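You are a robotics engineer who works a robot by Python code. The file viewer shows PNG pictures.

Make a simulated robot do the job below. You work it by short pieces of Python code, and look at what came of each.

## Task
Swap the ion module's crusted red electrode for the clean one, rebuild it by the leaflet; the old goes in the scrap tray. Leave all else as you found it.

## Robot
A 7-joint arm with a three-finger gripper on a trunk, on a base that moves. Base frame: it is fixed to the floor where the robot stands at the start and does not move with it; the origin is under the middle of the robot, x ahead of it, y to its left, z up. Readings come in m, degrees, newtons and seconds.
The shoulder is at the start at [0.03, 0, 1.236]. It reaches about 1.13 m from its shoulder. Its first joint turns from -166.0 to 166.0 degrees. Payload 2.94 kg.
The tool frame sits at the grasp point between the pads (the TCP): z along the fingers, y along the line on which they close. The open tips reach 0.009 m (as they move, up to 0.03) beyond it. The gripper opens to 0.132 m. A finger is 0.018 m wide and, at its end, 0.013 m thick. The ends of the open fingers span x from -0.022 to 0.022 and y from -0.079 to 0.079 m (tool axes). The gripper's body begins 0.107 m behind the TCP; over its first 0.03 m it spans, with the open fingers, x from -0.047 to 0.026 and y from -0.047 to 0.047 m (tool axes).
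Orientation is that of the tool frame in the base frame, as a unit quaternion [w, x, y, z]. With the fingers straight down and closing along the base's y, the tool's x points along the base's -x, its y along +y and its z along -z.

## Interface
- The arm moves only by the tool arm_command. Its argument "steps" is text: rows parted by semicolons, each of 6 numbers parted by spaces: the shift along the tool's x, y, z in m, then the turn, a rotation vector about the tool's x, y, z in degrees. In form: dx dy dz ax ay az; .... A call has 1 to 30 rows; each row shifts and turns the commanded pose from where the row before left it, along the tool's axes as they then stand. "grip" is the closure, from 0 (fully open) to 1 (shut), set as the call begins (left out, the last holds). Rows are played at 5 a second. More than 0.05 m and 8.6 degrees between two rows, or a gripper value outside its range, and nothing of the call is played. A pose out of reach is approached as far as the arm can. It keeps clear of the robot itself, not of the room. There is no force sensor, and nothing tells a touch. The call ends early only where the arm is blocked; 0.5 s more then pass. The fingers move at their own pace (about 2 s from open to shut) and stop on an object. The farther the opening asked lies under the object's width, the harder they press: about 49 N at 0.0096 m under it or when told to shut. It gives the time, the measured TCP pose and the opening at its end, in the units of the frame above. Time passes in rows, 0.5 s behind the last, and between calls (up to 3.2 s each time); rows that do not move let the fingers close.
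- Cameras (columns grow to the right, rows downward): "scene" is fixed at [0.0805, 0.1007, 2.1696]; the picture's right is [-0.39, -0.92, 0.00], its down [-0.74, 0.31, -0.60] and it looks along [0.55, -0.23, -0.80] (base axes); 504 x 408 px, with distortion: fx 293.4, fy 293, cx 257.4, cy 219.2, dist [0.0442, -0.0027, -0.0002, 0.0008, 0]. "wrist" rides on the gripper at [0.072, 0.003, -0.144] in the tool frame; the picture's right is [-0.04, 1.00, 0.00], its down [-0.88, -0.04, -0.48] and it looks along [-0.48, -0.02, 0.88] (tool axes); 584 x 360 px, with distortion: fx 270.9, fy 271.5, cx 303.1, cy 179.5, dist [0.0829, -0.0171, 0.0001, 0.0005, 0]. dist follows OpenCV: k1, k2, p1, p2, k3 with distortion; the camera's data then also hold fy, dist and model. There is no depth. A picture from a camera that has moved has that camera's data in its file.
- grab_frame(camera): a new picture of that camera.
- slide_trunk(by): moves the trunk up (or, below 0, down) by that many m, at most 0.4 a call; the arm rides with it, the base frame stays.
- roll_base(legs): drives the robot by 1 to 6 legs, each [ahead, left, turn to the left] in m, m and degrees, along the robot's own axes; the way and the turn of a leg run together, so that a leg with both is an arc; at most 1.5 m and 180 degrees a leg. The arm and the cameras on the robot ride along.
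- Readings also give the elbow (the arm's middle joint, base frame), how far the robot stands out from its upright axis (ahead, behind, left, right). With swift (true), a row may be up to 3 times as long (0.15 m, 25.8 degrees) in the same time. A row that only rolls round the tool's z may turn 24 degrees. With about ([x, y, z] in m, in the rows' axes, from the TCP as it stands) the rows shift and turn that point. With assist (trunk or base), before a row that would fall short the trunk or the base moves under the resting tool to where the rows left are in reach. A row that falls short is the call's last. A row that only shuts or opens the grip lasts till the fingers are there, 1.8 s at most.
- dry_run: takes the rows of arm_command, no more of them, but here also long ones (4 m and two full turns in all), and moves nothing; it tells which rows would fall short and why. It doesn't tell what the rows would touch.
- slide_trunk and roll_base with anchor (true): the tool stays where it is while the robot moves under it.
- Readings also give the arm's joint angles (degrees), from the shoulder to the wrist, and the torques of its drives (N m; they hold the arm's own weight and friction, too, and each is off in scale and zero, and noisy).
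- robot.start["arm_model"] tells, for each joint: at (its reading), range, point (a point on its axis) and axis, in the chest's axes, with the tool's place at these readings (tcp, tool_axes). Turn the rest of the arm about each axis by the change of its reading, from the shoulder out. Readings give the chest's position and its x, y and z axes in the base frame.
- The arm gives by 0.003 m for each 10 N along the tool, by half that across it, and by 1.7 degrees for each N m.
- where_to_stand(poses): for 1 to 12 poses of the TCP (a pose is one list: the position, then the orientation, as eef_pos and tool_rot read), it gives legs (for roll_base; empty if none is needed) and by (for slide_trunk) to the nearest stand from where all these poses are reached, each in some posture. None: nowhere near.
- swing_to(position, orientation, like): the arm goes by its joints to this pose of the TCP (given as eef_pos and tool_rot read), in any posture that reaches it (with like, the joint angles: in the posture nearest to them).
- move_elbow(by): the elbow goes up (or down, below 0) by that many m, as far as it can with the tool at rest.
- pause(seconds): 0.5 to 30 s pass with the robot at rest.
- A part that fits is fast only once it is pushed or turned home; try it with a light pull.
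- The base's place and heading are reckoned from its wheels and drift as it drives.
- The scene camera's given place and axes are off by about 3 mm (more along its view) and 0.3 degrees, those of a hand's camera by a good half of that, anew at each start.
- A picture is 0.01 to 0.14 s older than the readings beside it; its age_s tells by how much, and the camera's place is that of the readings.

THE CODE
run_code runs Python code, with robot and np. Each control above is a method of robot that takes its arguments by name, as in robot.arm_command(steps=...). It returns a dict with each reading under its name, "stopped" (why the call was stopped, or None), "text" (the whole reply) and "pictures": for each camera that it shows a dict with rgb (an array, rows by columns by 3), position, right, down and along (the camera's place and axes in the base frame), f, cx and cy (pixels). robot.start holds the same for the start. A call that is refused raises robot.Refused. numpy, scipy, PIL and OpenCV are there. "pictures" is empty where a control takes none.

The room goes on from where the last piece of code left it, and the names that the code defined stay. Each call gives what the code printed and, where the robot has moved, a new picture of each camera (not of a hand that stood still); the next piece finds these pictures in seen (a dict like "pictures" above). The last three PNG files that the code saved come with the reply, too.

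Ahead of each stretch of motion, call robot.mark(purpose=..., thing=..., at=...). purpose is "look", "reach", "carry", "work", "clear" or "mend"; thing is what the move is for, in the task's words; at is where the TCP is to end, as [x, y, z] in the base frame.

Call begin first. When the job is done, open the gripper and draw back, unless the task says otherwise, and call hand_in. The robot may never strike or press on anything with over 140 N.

Request:
begin()

```text
The code runs in /workdir/runs/start0.
t: 0.0
eef_pos: [0.5138, 0.179, 1.2205]
tool_rot: [0.0, 0.0, 1.0, -0.002]
width: 0.1321
joint angles: [-20.1, 1.6, 20.0, 96.9, 0.0, 61.3, 20.1]
joint torques: [0.04, -15.16, -17.08, -11.6, 0.17, 0.13, -0.08]
elbow: [0.1521, 0.0442, 1.6515]
trunk travel left (down, up): [-0.3, 0.24]
robot x, y, heading: [-0.0017, -0.0007, 0.2]
stands out: [0.573, 0.27, 0.277, 0.27]
chest position: [0.0053, 0.0017, 1.2345]
chest axes: [[1.0, 0.0, -0.0036], [0.0, 1.0, -0.0021], [0.0036, 0.0021, 1.0]]
at 0 s; pictures: scene, wrist
```

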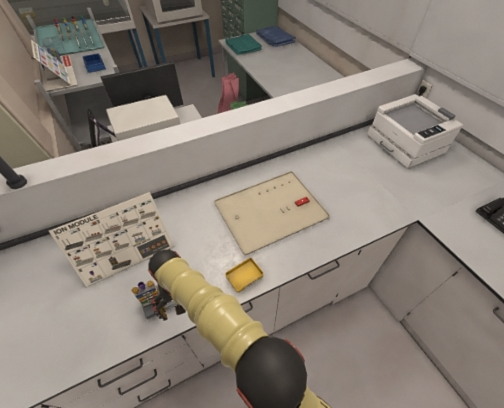

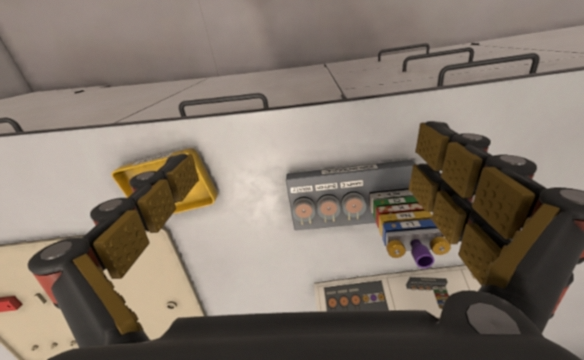

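```python
from PIL import Image
import cv2, json
print(robot.start.keys())
for k,v in robot.start.items():
    if k not in('pictures','text'): print(k,v)
for c,p in robot.start['pictures'].items():
    print(c,{k:v for k,v in p.items() if k!='rgb'})
def crop(p,box,s,name):
    im=Image.fromarray(p['rgb'] if isinstance(p,dict) else p).crop(box)
    im=im.resize((int(im.width*s),int(im.height*s)),Image.LANCZOS); im.save(name)
P0=robot.start['pictures']
crop(P0['scene'],(40,180,200,330),7,'a.png')
crop(P0['scene'],(200,160,340,300),7,'b.png')
crop(P0['wrist'],(270,140,490,330),5,'c.png')
```

```text
dict_keys(['stopped', 'text', 't', 'eef_pos', 'tool_rot', 'width', 'joint angles', 'joint torques', 'elbow', 'trunk travel left (down, up)', 'robot x, y, heading', 'stands out', 'chest position', 'chest axes', 'pictures', 'arm_model'])
stopped None
t 0.0
eef_pos [0.5138, 0.179, 1.2205]
tool_rot [0.0, 0.0, 1.0, -0.002]
width 0.1321
joint angles [-20.1, 1.6, 20.0, 96.9, 0.0, 61.3, 20.1]
joint torques [0.04, -15.16, -17.08, -11.6, 0.17, 0.13, -0.08]
elbow [0.1521, 0.0442, 1.6515]
trunk travel left (down, up) [-0.3, 0.24]
robot x, y, heading [-0.0017, -0.0007, 0.2]
stands out [0.573, 0.27, 0.277, 0.27]
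chest position [0.0053, 0.0017, 1.2345]
chest axes [[1.0, 0.0, -0.0036], [0.0, 1.0, -0.0021], [0.0036, 0.0021, 1.0]]
arm_model {'at': [-20.13, 1.57, 20.02, 96.94, 0.01, 61.31, 20.12], 'range': [[-164.0, 164.0], [-84.0, 118.0], [-26.0, 95.0], [2.0, 147.0], [-164.0, 164.0], [-115.0, 115.0], [-172.0, 172.0]], 'point': [[0.0262, -0.0022, -0.1768], [0.0255, -0.0026, 0.0012], [0.0304, -0.0009, 0.2247], [0.1433, 0.0403, 0.4178], [0.271, 0.0871, 0.3918], [0.5031, 0.1722, 0.2588], [0.5035, 0.1724, 0.1888]], 'axis': [[0.0036, 0.0021, -1.0], [-0.3441, 0.9389, 0.0007], [-0.3441, 0.9389, 0.0007], [-0.3441, 0.9389, 0.0007], [0.8267, 0.3033, -0.474], [-0.344, 0.939, 0.0008], [0.0063, 0.0031, -1.0]], 'slides': [False, False, False, False, False, False, False], 'tcp': [0.5047, 0.1731, -0.0092], 'tool_axes': [[-1.0, 0.0, -0.0063], [0.0, 1.0, 0.0031], [0.0063, 0.0031, -1.0]]}
scene {'position': array([0.0805, 0.1007, 2.1696]), 'right': array([-0.3856, -0.9227,  0.    ]), 'down': array([-0.7375,  0.3082, -0.6009]), 'along': array([ 0.5544, -0.2317, -0.7993]), 'f': 293.4, 'cx': 257.4, 'cy': 219.2, 'fy': 293.0, 'dist': array([ 0.0442, -0.0027, -0.0002,  0.0008,  0.    ]), 'model': 'radial', 'age_s': 0.052}
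wrist {'position': array([0.4423, 0.1792, 1.3642]), 'right': array([ 0.0448,  0.999 , -0.001 ]), 'down': array([ 0.8791, -0.0389,  0.475 ]), 'along': array([ 0.4745, -0.0222, -0.88  ]), 'f': 270.9, 'cx': 303.1, 'cy': 179.5, 'fy': 271.5, 'dist': array([ 0.0829, -0.0171,  0.0001,  0.0005,  0.    ]), 'model': 'radial', 'age_s': 0.03}
at 0 s; pictures: a.png, b.png, c.png
```

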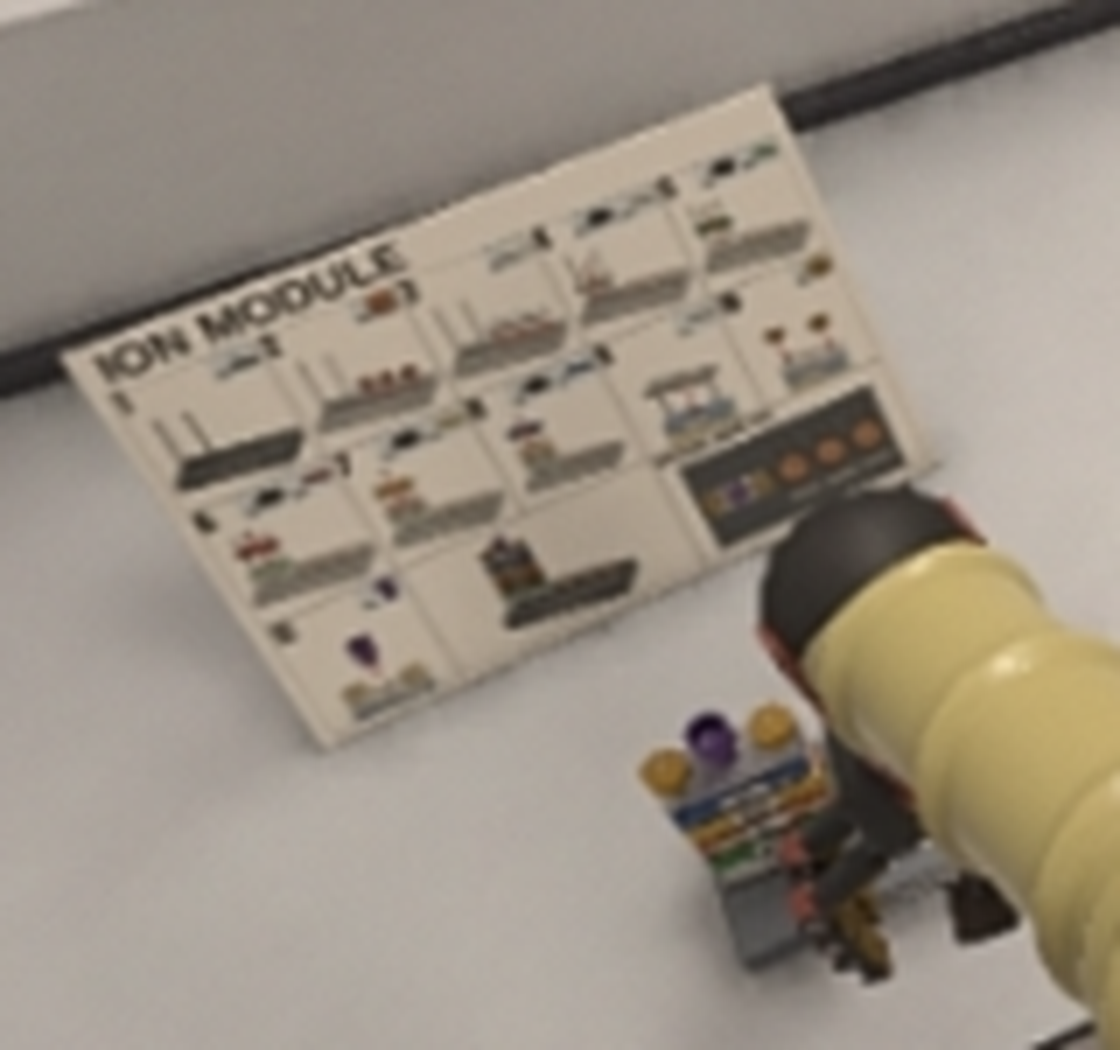

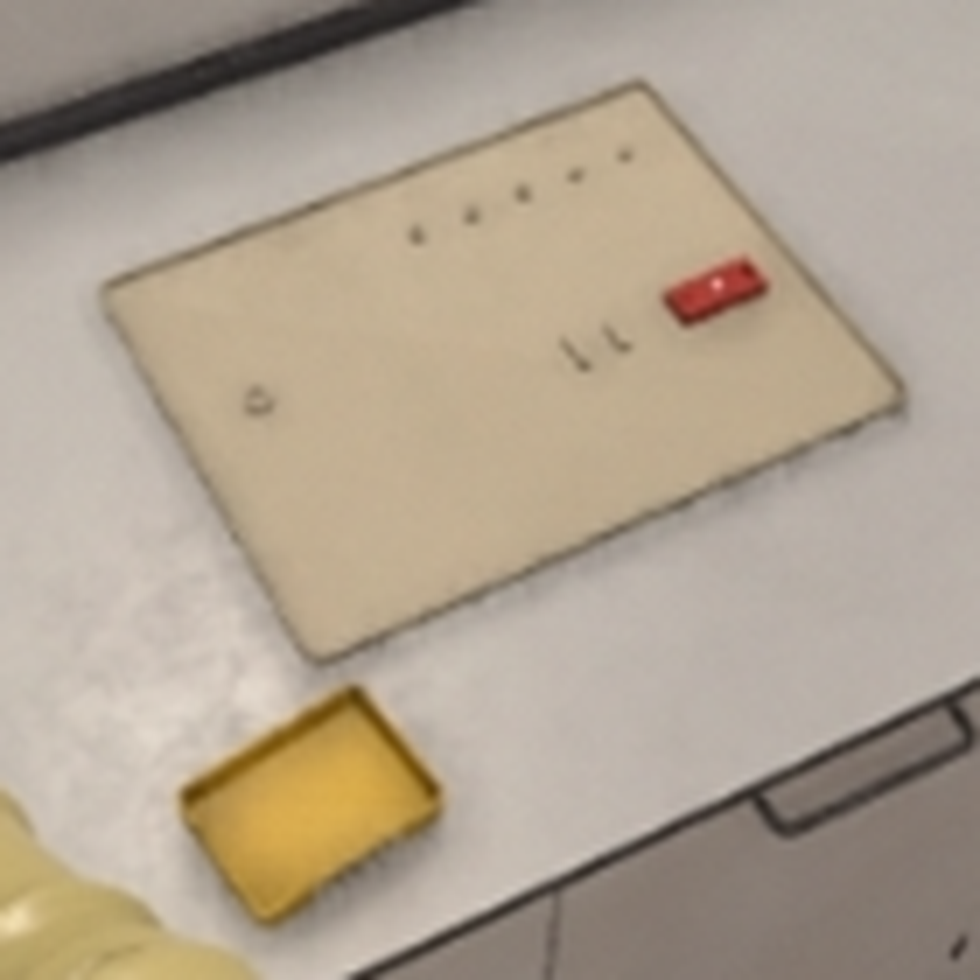

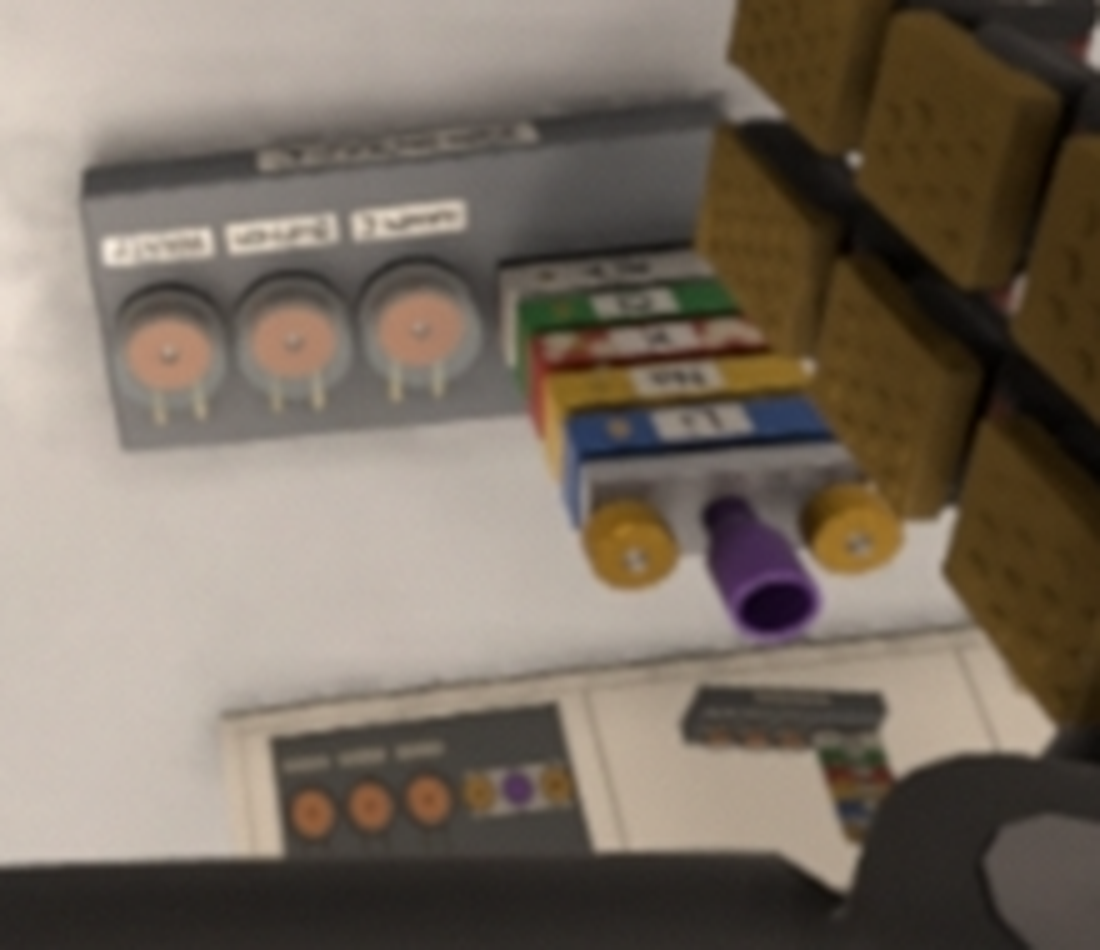

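```python
from scipy.spatial.transform import Rotation as Rot
np.set_printoptions(precision=4,suppress=True,linewidth=150)
def Kof(p): return np.array([[p['f'],0,p['cx']],[0,p['fy'],p['cy']],[0,0,1.]])
def Rc(p):
    M=np.array([p['right'],p['down'],p['along']]).T
    u,s,vt=np.linalg.svd(M); return u@vt
def ray(p,uv):
    n=cv2.undistortPoints(np.array([[uv]],float),Kof(p),np.array(p['dist']))[0,0]
    d=Rc(p)@np.array([n[0],n[1],1]); return np.array(p['position']),d/np.linalg.norm(d)
def onz(p,uv,z):
    o,d=ray(p,uv); return o+d*(z-o[2])/d[2]
def proj(p,X):
    X=np.atleast_2d(np.array(X,float)); Y=(X-p['position'])@Rc(p)
    uv,_=cv2.projectPoints(Y,np.zeros(3),np.zeros(3),Kof(p),np.array(p['dist'])); return uv[:,0]
def tri(obs):
    A=np.zeros((3,3));b=np.zeros(3)
    for p,uv in obs:
        o,d=ray(p,uv);M=np.eye(3)-np.outer(d,d);A+=M;b+=M@o
    X=np.linalg.solve(A,b)
    return X,[np.round(proj(p,X)[0]-uv,1) for p,uv in obs]
def c2(uv,box,s): return (box[0]+(uv[0]+.5)/s-.5,box[1]+(uv[1]+.5)/s-.5)
S=P0['scene'];W=P0['wrist']
sa=lambda *uv:c2(uv,(40,180),7); sb=lambda *uv:c2(uv,(200,160),7); wc=lambda *uv:c2(uv,(270,140),5)
print('cup',tri([(S,sa(710,738)),(W,wc(778,603))]))
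print('nutL',tri([(S,sa(665,772)),(W,wc(857,543))]))
print('nutR',tri([(S,sa(772,722)),(W,wc(632,558))]))
print('leaf BR',tri([(S,sa(940,466)),(W,wc(222,716))]))
print('ring',tri([(S,sb(258,402)),(W,(171,306))]))
print('matcorner',tri([(S,sb(315,662)),(W,(168,226))]))
print('tray',tri([(S,sb(183,797)),(W,(217,203))]),tri([(S,sb(268,922)),(W,(197,148))]))
def avg(cam,n=6):
    ps=[robot.grab_frame(camera=cam)['pictures'][cam] for i in range(n)]
    p=dict(ps[-1]); p['rgb']=np.clip(np.mean([q['rgb'].astype(float) for q in ps],0)+.5,0,255).astype(np.uint8); return p
S0=avg('scene',8);W0=avg('wrist',8)
crop(S0,(40,180,200,330),7,'a.png');crop(W0,(0,0,584,360),2.5,'b.png')
```

```text
cup (array([0.7042, 0.3264, 1.1013]), [array([ 0.8, -1.1]), array([ 3. , -2.2])])
nutL (array([0.7106, 0.3592, 1.0727]), [array([ 0.6, -1.2]), array([ 2.6, -2.5])])
nutR (array([0.7143, 0.2987, 1.0752]), [array([ 0.7, -0.7]), array([ 2.3, -1.3])])
leaf BR (array([0.9486, 0.1834, 0.9248]), [array([ 0.5, -0.1]), array([1.1, 0.2])])
ring (array([ 1.0045, -0.1617,  0.9225]), [array([-0.4, -0.2]), array([-0.6, -0.7])])
matcorner (array([ 0.7915, -0.1249,  0.8942]), [array([-0.4, -0.5]), array([-0.6, -1.3])])
tray (array([ 0.7156, -0.0001,  0.9253]), [array([-0.9, -1.1]), array([-1.4, -3.1])]) (array([ 0.6239, -0.0281,  0.8841]), [array([-0.1, -0.3]), array([ 0. , -0.8])])
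at 0 s; pictures: a.png, b.png
```

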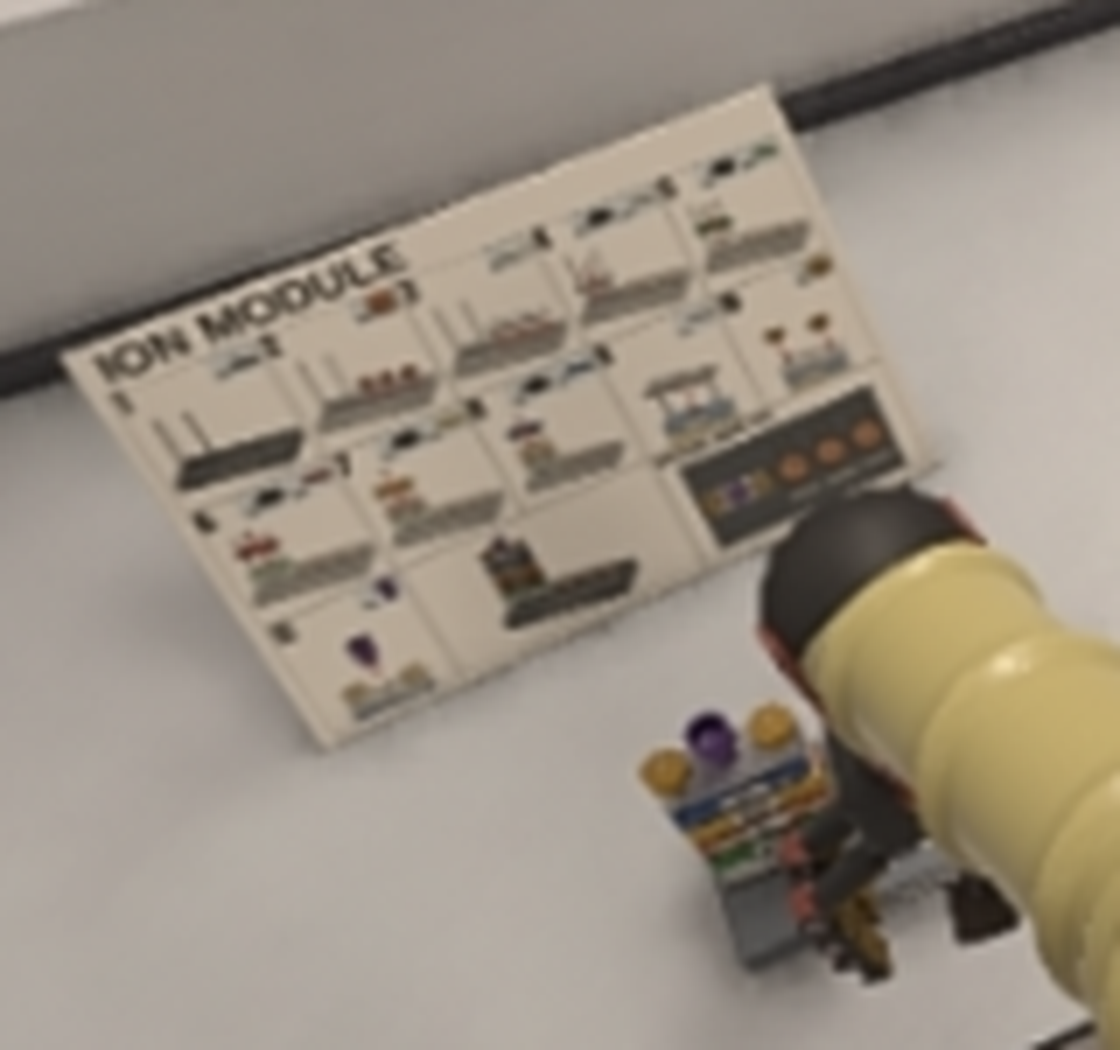

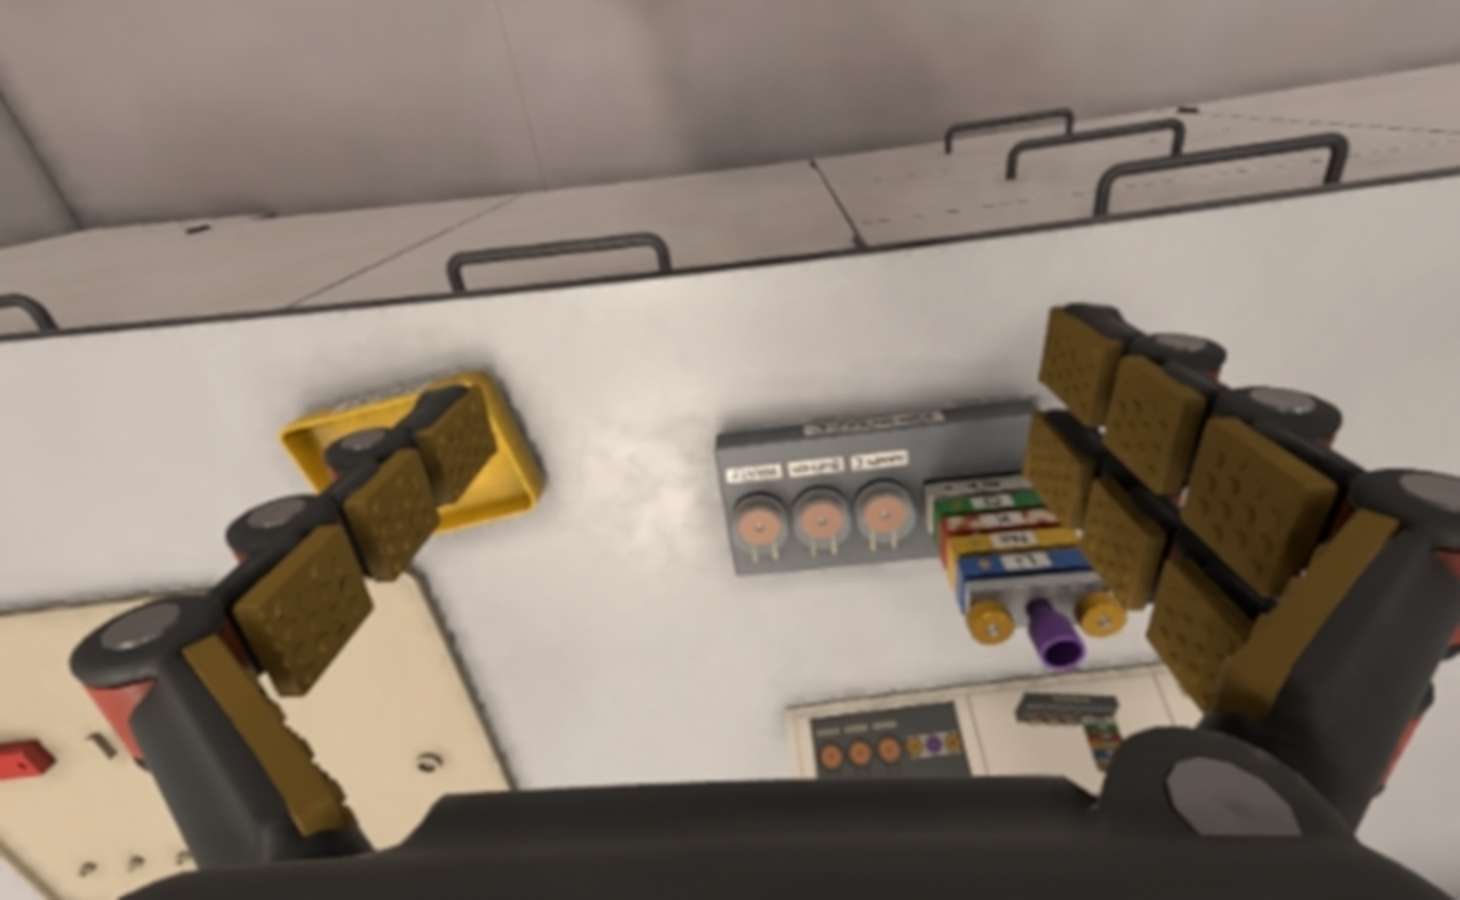

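```python
for z in (0.90,):
    print('edge',[onz(S,uv,z) for uv in [sb(355,978),sb(978,680),(30,400),(415,221)]])
    print('edgeW',[onz(W,uv,z) for uv in [(0,136),(300,104),(583,68)]])
    print('mat',[onz(S,uv,z) for uv in [sb(315,662),sb(100,292),sb(640,80),sb(908,398)]])
    print('pins',[onz(S,uv,z+.005) for uv in [sb(417,236),sb(472,216),sb(522,194),sb(576,176),sb(626,156)]])
    print('rails',[onz(S,uv,z+.005) for uv in [sb(578,355),sb(618,340)]],'red',onz(S,sb(717,287),z+.03),'ring',onz(S,sb(258,402),z+.01))
    print('leaf',[onz(S,uv,z) for uv in [sa(325,748),sa(940,466)]])
    print('tray',[onz(S,uv,z+.025) for uv in [sb(183,797),sb(355,688),sb(440,795),sb(268,922)]])
BL,BR=[onz(S,uv,.9) for uv in [sa(325,748),sa(940,466)]]
for z in (1.0,1.05,1.1,1.15,1.2):
    TL,TR=[onz(S,uv,z) for uv in [sa(60,352),sa(765,85)]]
    print(z,TL,TR,np.linalg.norm(TL-TR),np.linalg.norm(BL-BR),np.dot(TL-BL,BR-BL),np.dot(TR-BR,BR-BL))
crop(S0,(0,0,504,408),3,'a.png')
```

```text
edge [array([ 0.5588, -0.0646,  0.9   ]), array([ 0.5926, -0.5497,  0.9   ]), array([0.5236, 0.8054, 0.9   ]), array([ 0.6268, -1.0358,  0.9   ])]
edgeW [array([ 0.5869, -0.3394,  0.9   ]), array([0.5483, 0.1687, 0.9   ]), array([0.521 , 0.5968, 0.9   ])]
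mat [array([ 0.7851, -0.1247,  0.9   ]), array([ 1.1737, -0.0886,  0.9   ]), array([ 1.2247, -0.6018,  0.9   ]), array([ 0.8279, -0.6351,  0.9   ])]
pins [array([ 1.1267, -0.3474,  0.905 ]), array([ 1.1296, -0.3983,  0.905 ]), array([ 1.1362, -0.447 ,  0.905 ]), array([ 1.1375, -0.4976,  0.905 ]), array([ 1.1421, -0.5468,  0.905 ])]
rails [array([ 0.9619, -0.4155,  0.905 ]), array([ 0.9634, -0.4513,  0.905 ])] red [ 0.9643 -0.5365  0.93  ] ring [ 1.0116 -0.1657  0.91  ]
leaf [array([0.9082, 0.6017, 0.9   ]), array([0.9665, 0.1875, 0.9   ])]
tray [array([ 0.7091, -0.0022,  0.925 ]), array([ 0.7414, -0.1383,  0.925 ]), array([ 0.6445, -0.1603,  0.925 ]), array([ 0.6051, -0.0238,  0.925 ])]
1.0 [1.2174 0.7061 1.    ] [1.2844 0.2251 1.    ] 0.48568949513927145 0.41825341299433055 -0.025222516768443823 0.0029826243281298693
1.05 [1.1688 0.6802 1.05  ] [1.2329 0.2198 1.05  ] 0.46492643532654604 0.41825341299433055 -0.01733730658522601 0.002183623730825266
1.1 [1.1202 0.6544 1.1   ] [1.1814 0.2144 1.1   ] 0.44416337551382074 0.41825341299433055 -0.00945209640200824 0.00138462313352069
1.15 [1.0716 0.6285 1.15  ] [1.13   0.2091 1.15  ] 0.42340031570109543 0.41825341299433055 -0.0015668862187904703 0.0005856225362160794
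1.2 [1.023  0.6026 1.2   ] [1.0785 0.2038 1.2   ] 0.40263725588836996 0.41825341299433055 0.006318323964427357 -0.00021337806108853513
at 0 s; pictures: a.png
```

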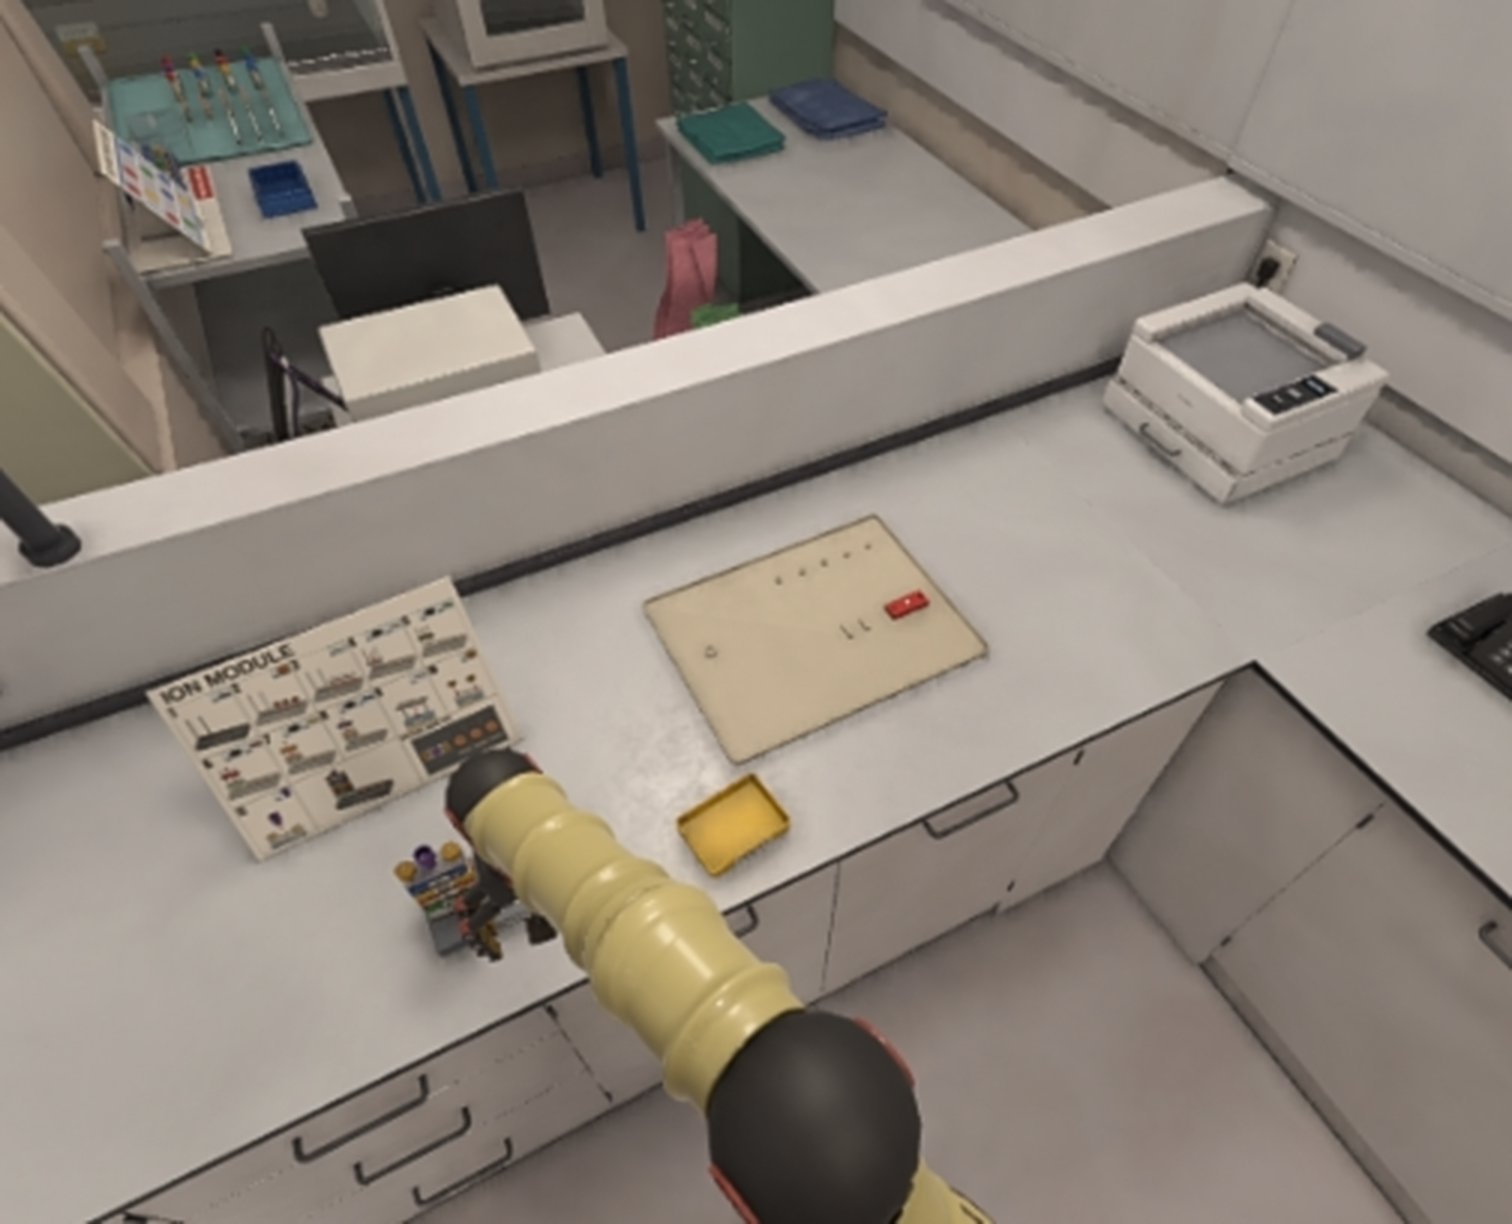

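```python
s3=lambda *uv:c2(uv,(0,0),3); w25=lambda *uv:c2(uv,(0,0),2.5)
print(tri([(S,s3(753,925)),(W,w25(455,260))]))
print(tri([(S,s3(424,1097)),(W,w25(1105,175))]), tri([(S,s3(303,1158)),(W,w25(1340,142))]))
print(tri([(S,s3(510,1159)),(W,w25(950,132))]))
print('door split bottom',tri([(S,s3(610,1100)),(W,w25(813,163))]))
def Rq(q): return Rot.from_quat([q[1],q[2],q[3],q[0]]).as_matrix()
def qR(R):
    q=Rot.from_matrix(R).as_quat(); return [float(q[3]),float(q[0]),float(q[1]),float(q[2])]
RD=np.diag([-1.,1,-1])
def Rt(yaw=0,tilt=0,roll=0):
    # tilt>0: fingers lean forward (along the yawed x)
    return Rot.from_euler('z',yaw,degrees=True).as_matrix()@Rot.from_euler('y',-tilt,degrees=True).as_matrix()@Rot.from_euler('x',roll,degrees=True).as_matrix()@RD
poses=[[.71,.33,1.15]+qR(Rt(5)),[.71,.33,.98]+qR(Rt(5)),[.964,-.537,.93]+qR(Rt(5)),[1.01,-.166,.95]+qR(Rt(5)),[.67,-.08,.95]+qR(Rt(5))]
r=robot.where_to_stand(poses=poses);print(r['text'])
r=robot.where_to_stand(poses=poses+[[1.127,-.347,.92]+qR(Rt(5))]);print(r['text'])
```

```text
(array([ 0.5547, -0.0631,  0.8162]), [array([ 0. , -0.9]), array([ 0.6, -2.1])])
(array([0.5323, 0.4696, 0.7296]), [array([-0.1, -0.1]), array([-0.1, -0.2])]) (array([0.515 , 0.6274, 0.7575]), [array([-0.5, -0.5]), array([-0.6, -1.3])])
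(array([0.5364, 0.4815, 0.1398]), [array([-0.2, -0. ]), array([-0.2, -0.1])])
door split bottom (array([0.5769, 0.2707, 0.068 ]), [array([ 0.5, -0.3]), array([ 0.8, -0.1])])
legs: [[0.3, -0.225, 0.0]]
by: 0.0
legs: [[0.3, -0.225, 0.0]]
by: 0.0
at 0 s; pictures: scene, wrist
```

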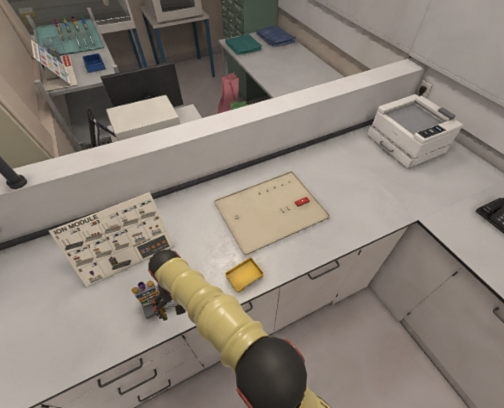

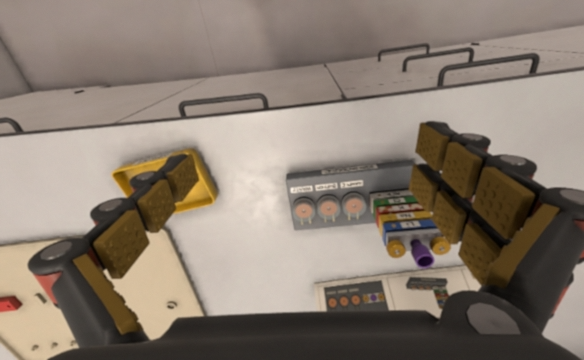

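```python
robot.mark(purpose="reach",thing="ion module",at=[0.755,0.045,1.22])
r=robot.roll_base(legs=[[0.25,-0.178,4]]);print(r['text'])
last=r
```

```text
t: 2.7
eef_pos: [0.7569, 0.0464, 1.2206]
tool_rot: [0.0, -0.037, 0.999, -0.001]
width: 0.1321
joint angles: [-20.3, 1.5, 20.0, 97.0, -0.1, 61.4, 20.3]
joint torques: [0.84, -14.95, -17.49, -11.76, 0.19, 0.18, -0.08]
elbow: [0.4049, -0.1171, 1.6543]
trunk travel left (down, up): [-0.3, 0.24]
robot x, y, heading: [0.2596, -0.1699, 4.1]
stands out: [0.572, 0.27, 0.278, 0.27]
chest position: [0.2634, -0.1666, 1.2354]
chest axes: [[0.9973, 0.0736, -0.0033], [-0.0736, 0.9973, -0.0025], [0.0031, 0.0028, 1.0]]
at 3 s; pictures: scene, wrist
```

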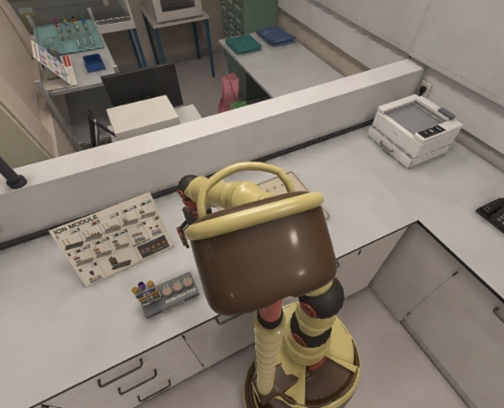

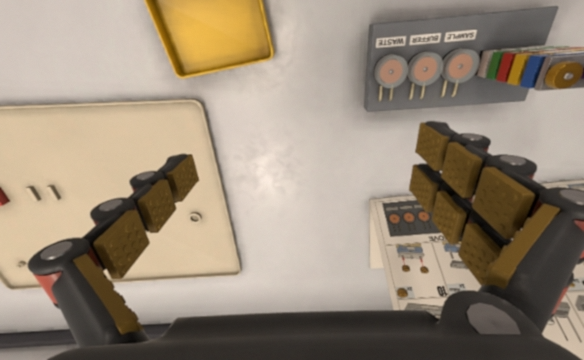

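```python
W1=avg('wrist',6);S1=avg('scene',6)
crop(W1,(350,0,584,130),6,'a.png');crop(W1,(0,90,260,300),5,'b.png');crop(S1,(120,260,210,330),12,'c.png')
from scipy.spatial.transform import Slerp
from scipy.interpolate import CubicSpline, PchipInterpolator
def pose(r=None):
    r=r or last; return np.array(r['eef_pos']),Rq(r['tool_rot'])
def rows_from(p,R,targets):
    out=[]
    for q,Q in targets:
        d=R.T@(q-p); w=np.degrees(Rot.from_matrix(R.T@Q).as_rotvec())
        out.append(np.r_[d,w]); p,R=q,Q
    return out
def fmt(rows): return '; '.join(' '.join('%.5f'%x for x in r[:3])+' '+' '.join('%.3f'%x for x in r[3:]) for r in rows)
def plan(p,R,wps,v=0.04,w=7.5,rnd=0.03):
    # wps: list of (pos,R[,v]); corners are rounded by rnd; returns poses for rows
    P=[np.array(p,float)]+[np.array(a[0],float) for a in wps]; Rs=[R]+[a[1] for a in wps]
    vs=[a[2] if len(a)>2 else v for a in wps]
    T=[0]
    for i in range(len(wps)):
        ang=np.degrees(Rot.from_matrix(Rs[i].T@Rs[i+1]).magnitude())
        T.append(T[-1]+max(np.linalg.norm(P[i+1]-P[i])/vs[i],ang/w,1e-3))
    T=np.array(T);n=max(1,int(np.ceil(T[-1]-1e-6)));ts=np.linspace(0,T[-1],n+1)[1:]
    sl=Slerp(T,Rot.from_matrix(np.array(Rs)));P=np.array(P)
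    lin=lambda t:np.array([np.interp(t,T,P[:,k]) for k in range(3)])
    def at(t):
        for i in range(1,len(T)-1):
            L0=np.linalg.norm(P[i]-P[i-1]);L1=np.linalg.norm(P[i+1]-P[i])
            a=(T[i]-T[i-1])*min(.5,rnd/max(L0,1e-6));b=(T[i+1]-T[i])*min(.5,rnd/max(L1,1e-6))
            if T[i]-a<t<T[i]+b:
                s=(t-(T[i]-a))/a*.5 if t<T[i] else .5+(t-T[i])/b*.5
                return (1-s)**2*lin(T[i]-a)+2*s*(1-s)*P[i]+s*s*lin(T[i]+b)
        return lin(t)
    return [(at(t),sl(min(t,T[-1])).as_matrix()) for t in ts]
CMD=None
def show(r):
    print('t',r['t'],'pos',r['eef_pos'],'w',r['width'],'stop',r['stopped'],'J',r['joint angles'],'tq',r['joint torques'])
def go(wps,grip=None,v=0.04,w=7.5,rnd=0.03,hold=0,dry=False,base='cmd',quiet=False):
    global last,CMD
    p,R=CMD if (CMD is not None and base=='cmd') else pose()
    tg=plan(p,R,wps,v,w,rnd); rows=rows_from(p,R,tg)+[np.zeros(6)]*hold
    if dry:
        print(len(rows),robot.dry_run(steps=fmt(rows[:30]))['text']);return
    for i in range(0,len(rows),30):
        kw={} if grip is None else {'grip':float(grip)}
        last=robot.arm_command(steps=fmt(rows[i:i+30]),**kw)
        if last['stopped']: print(last['text']);CMD=None;return last
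    CMD=tg[-1]
    q,Q=pose()
    if not quiet: show(last)
    print(' err mm',np.round((q-CMD[0])*1e3,1),'deg',np.round(np.degrees(Rot.from_matrix(Q@CMD[1].T).as_rotvec()),2))
    return last
CAMP=np.array([.072,.003,-.144])
p,R=pose(); print(R.T@(W1['position']-p), R.T@Rc(W1))
RCT=R.T@Rc(W1); CAMP=R.T@(W1['position']-p)
def vcam(p,R):
    q=dict(W1); M=R@RCT; q.update(position=p+R@CAMP,right=M[:,0],down=M[:,1],along=M[:,2]); return q
Lc=np.array([[.908,.6,.9],[.9665,.1875,.9],[1.12,.208,1.16],[1.06,.622,1.16]])
for tcp,Rr in [([.925,.295,1.10],Rt(8,20)),([.90,.48,1.10],Rt(8,20))]:
    print(proj(vcam(np.array(tcp),Rr),Lc),vcam(np.array(tcp),Rr)['position'])
    go([(tcp,Rr)],dry=True)
```

```text
[ 0.0711  0.0013 -0.1443] [[-0.0425 -0.8797 -0.4735]
 [ 0.9991 -0.0371 -0.0207]
 [ 0.0006 -0.474   0.8805]]
[[592.595   37.1692]
 [204.7649  61.9916]
 [190.4389 358.4068]
 [680.4477 355.7992]] [0.8098 0.2801 1.2113]
9 every row is in reach
[[408.8885  50.6345]
 [ 32.634   63.9403]
 [-23.8924 371.6278]
 [447.5962 352.4157]] [0.7848 0.4651 1.2113]
12 every row is in reach
at 3 s; pictures: scene, wrist, a.png, b.png, c.png
```

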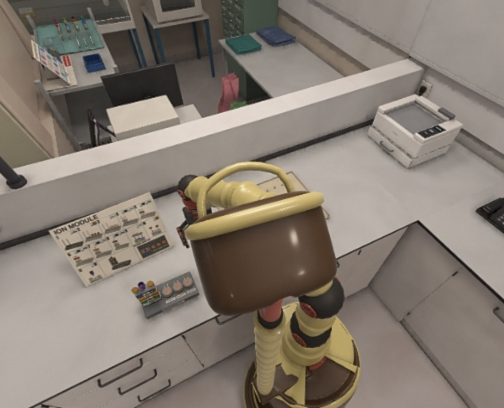

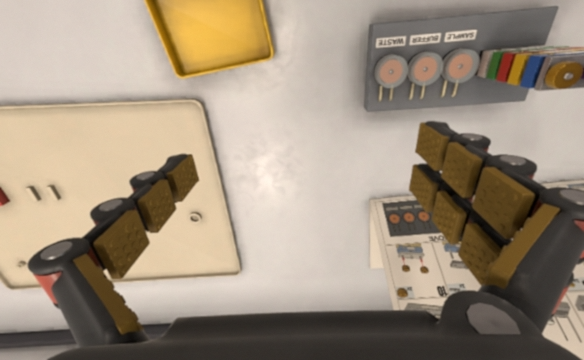

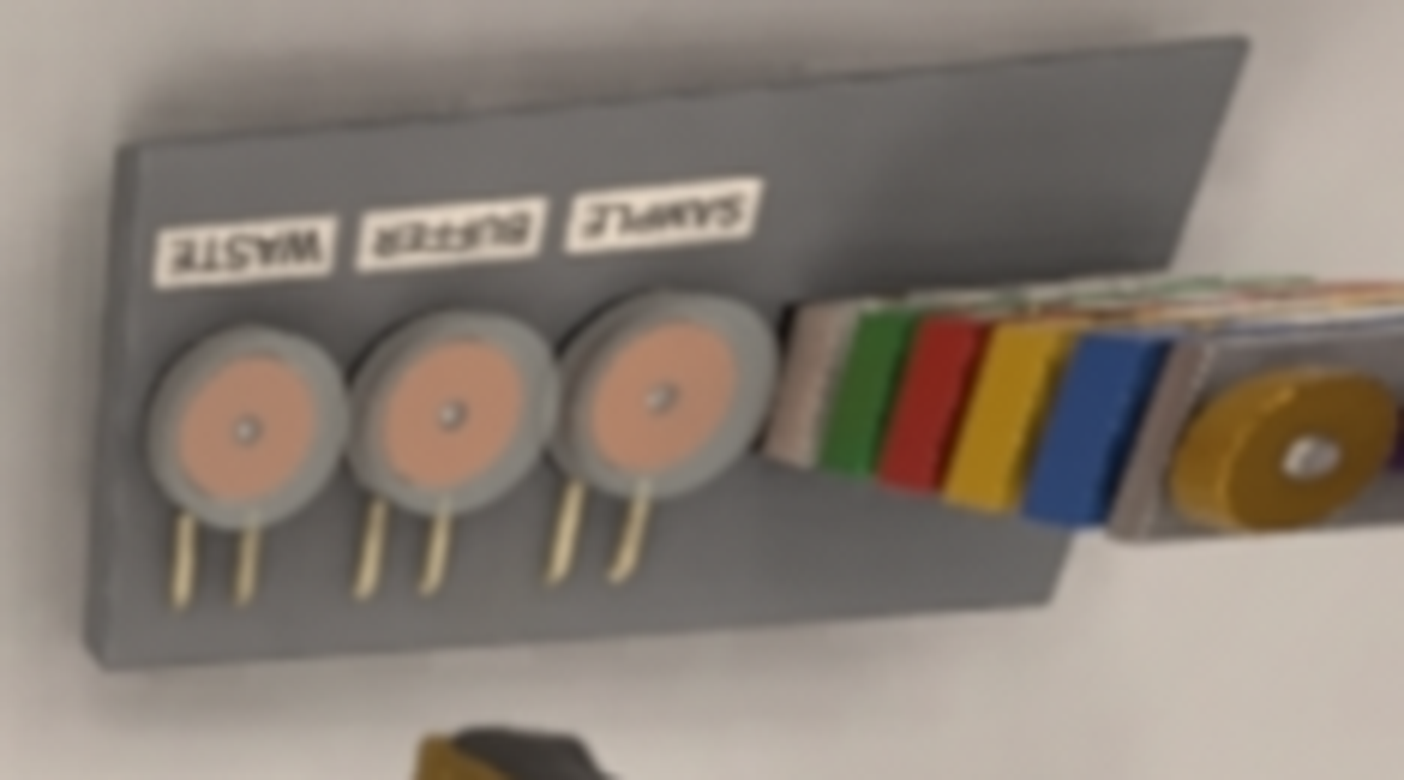

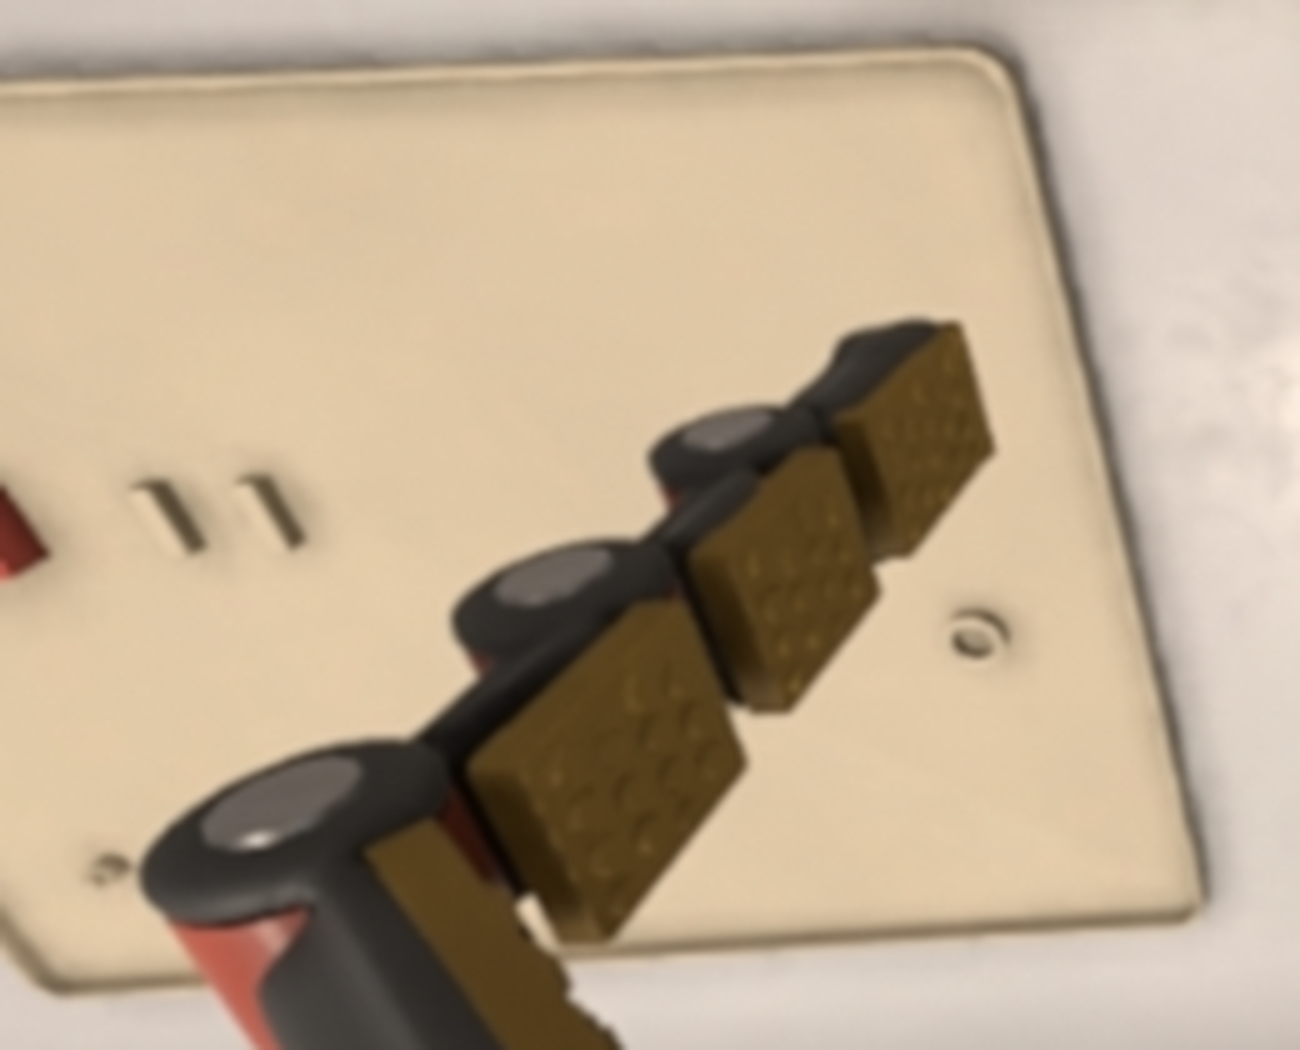

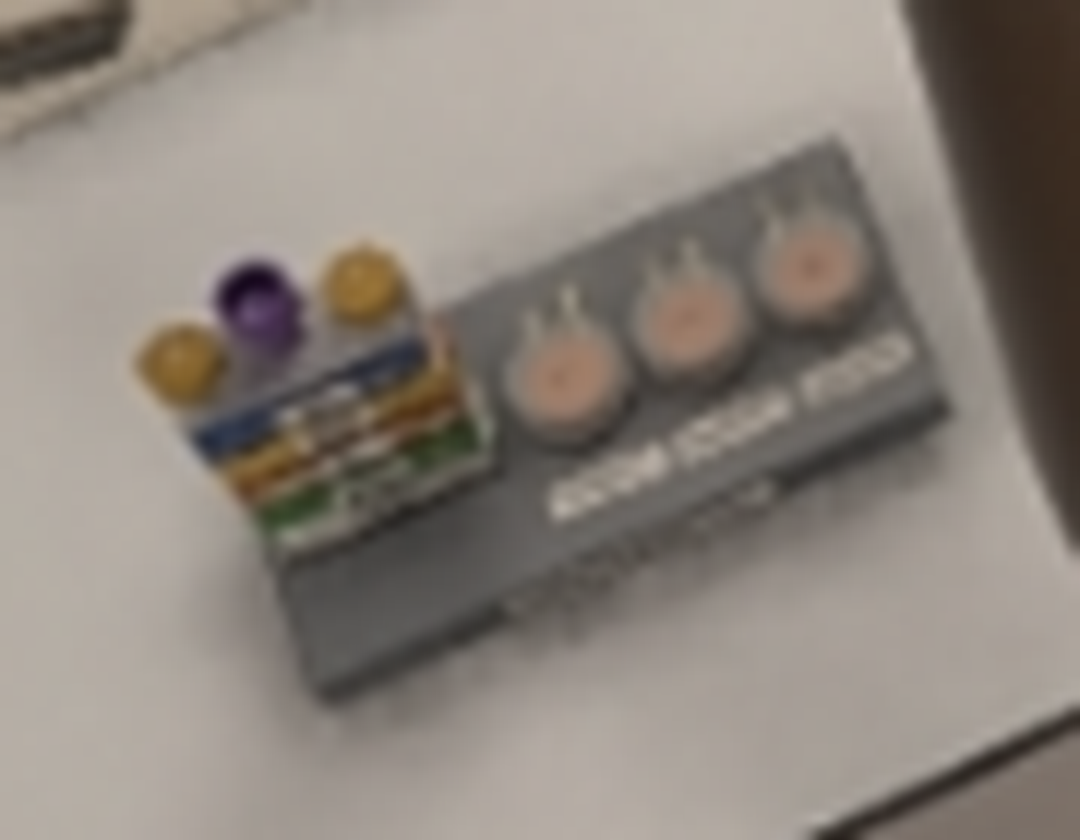

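```python
g=robot.grab_frame(camera='wrist');print(g['text'])
tcp=np.array([.935,.295,1.115]);Rr=Rt(8,25)
print(proj(vcam(tcp,Rr),Lc),vcam(tcp,Rr)['position'])
robot.mark(purpose="look",thing="leaflet",at=list(tcp))
go([(tcp,Rr)],base='meas')
L1=avg('wrist',8)
def rot180(p,box,s,name):
    im=Image.fromarray(p['rgb']).crop(box); im=im.resize((int(im.width*s),int(im.height*s)),Image.LANCZOS).rotate(180); im.save(name)
rot180(L1,(160,0,584,340),3.5,'a.png')
```

```text
taken
[[605.7017   0.1339]
 [200.3786  28.4196]
 [198.5009 319.1881]
 [657.5951 314.5957]] [0.8106 0.2788 1.2157]
t 5.0 pos [0.934, 0.2923, 1.1148] w 0.1321 stop None J [-35.6, 29.9, 21.1, 69.8, -20.5, 39.5, 45.7] tq [0.26, -23.59, -21.71, -12.36, -0.48, -0.7, -0.02]
 err mm [-1.  -2.7 -0.2] deg [-0.14  0.32 -0.03]
at 5 s; pictures: scene, wrist, a.png
```

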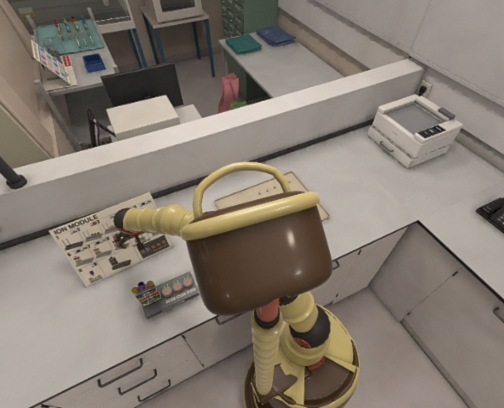

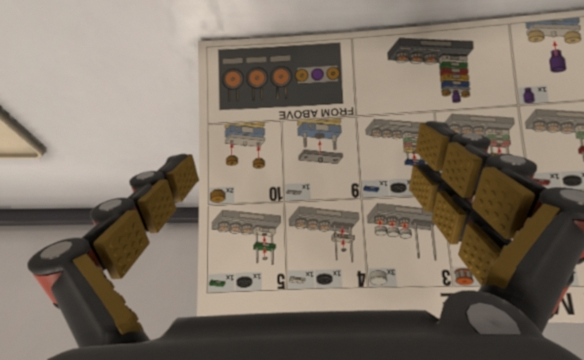

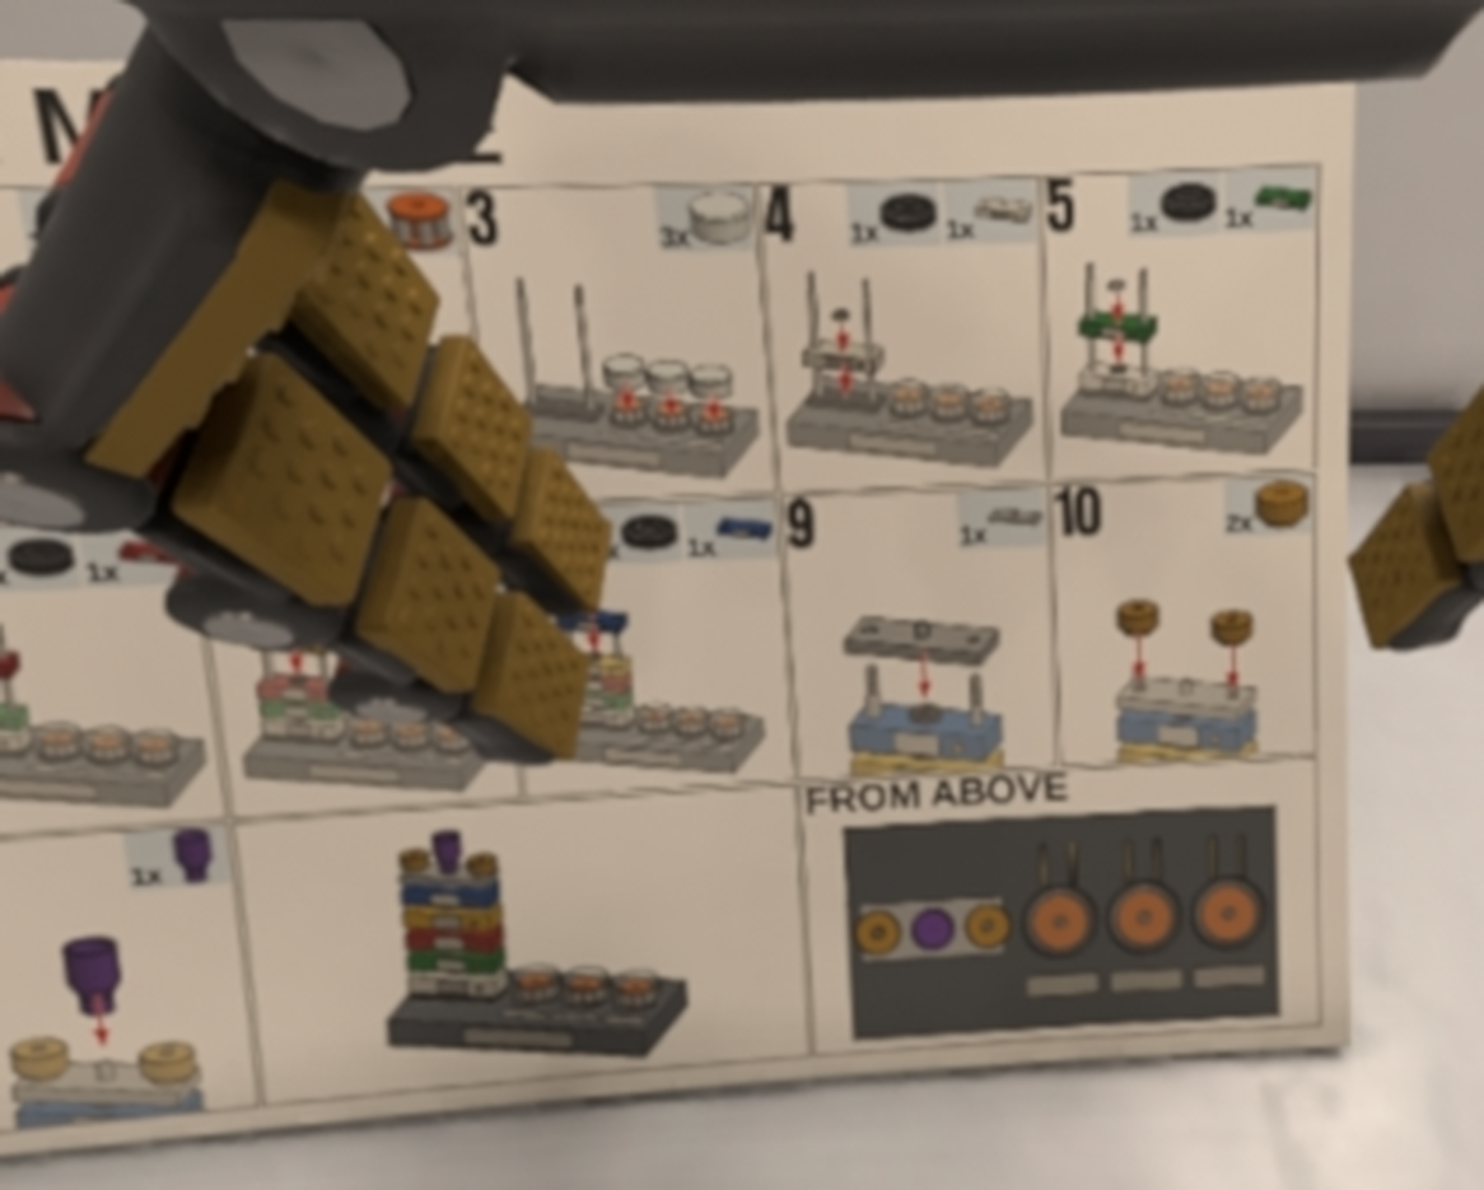

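```python
rot180(L1,(200,195,370,295),8,'a.png');rot180(L1,(200,110,420,205),6.5,'b.png');rot180(L1,(370,10,584,115),6.5,'c.png')
print(robot.grab_frame(camera='wrist').keys())
```

```text
dict_keys(['stopped', 'text', 'taken', 'pictures'])
at 5 s; pictures: a.png, b.png, c.png
```

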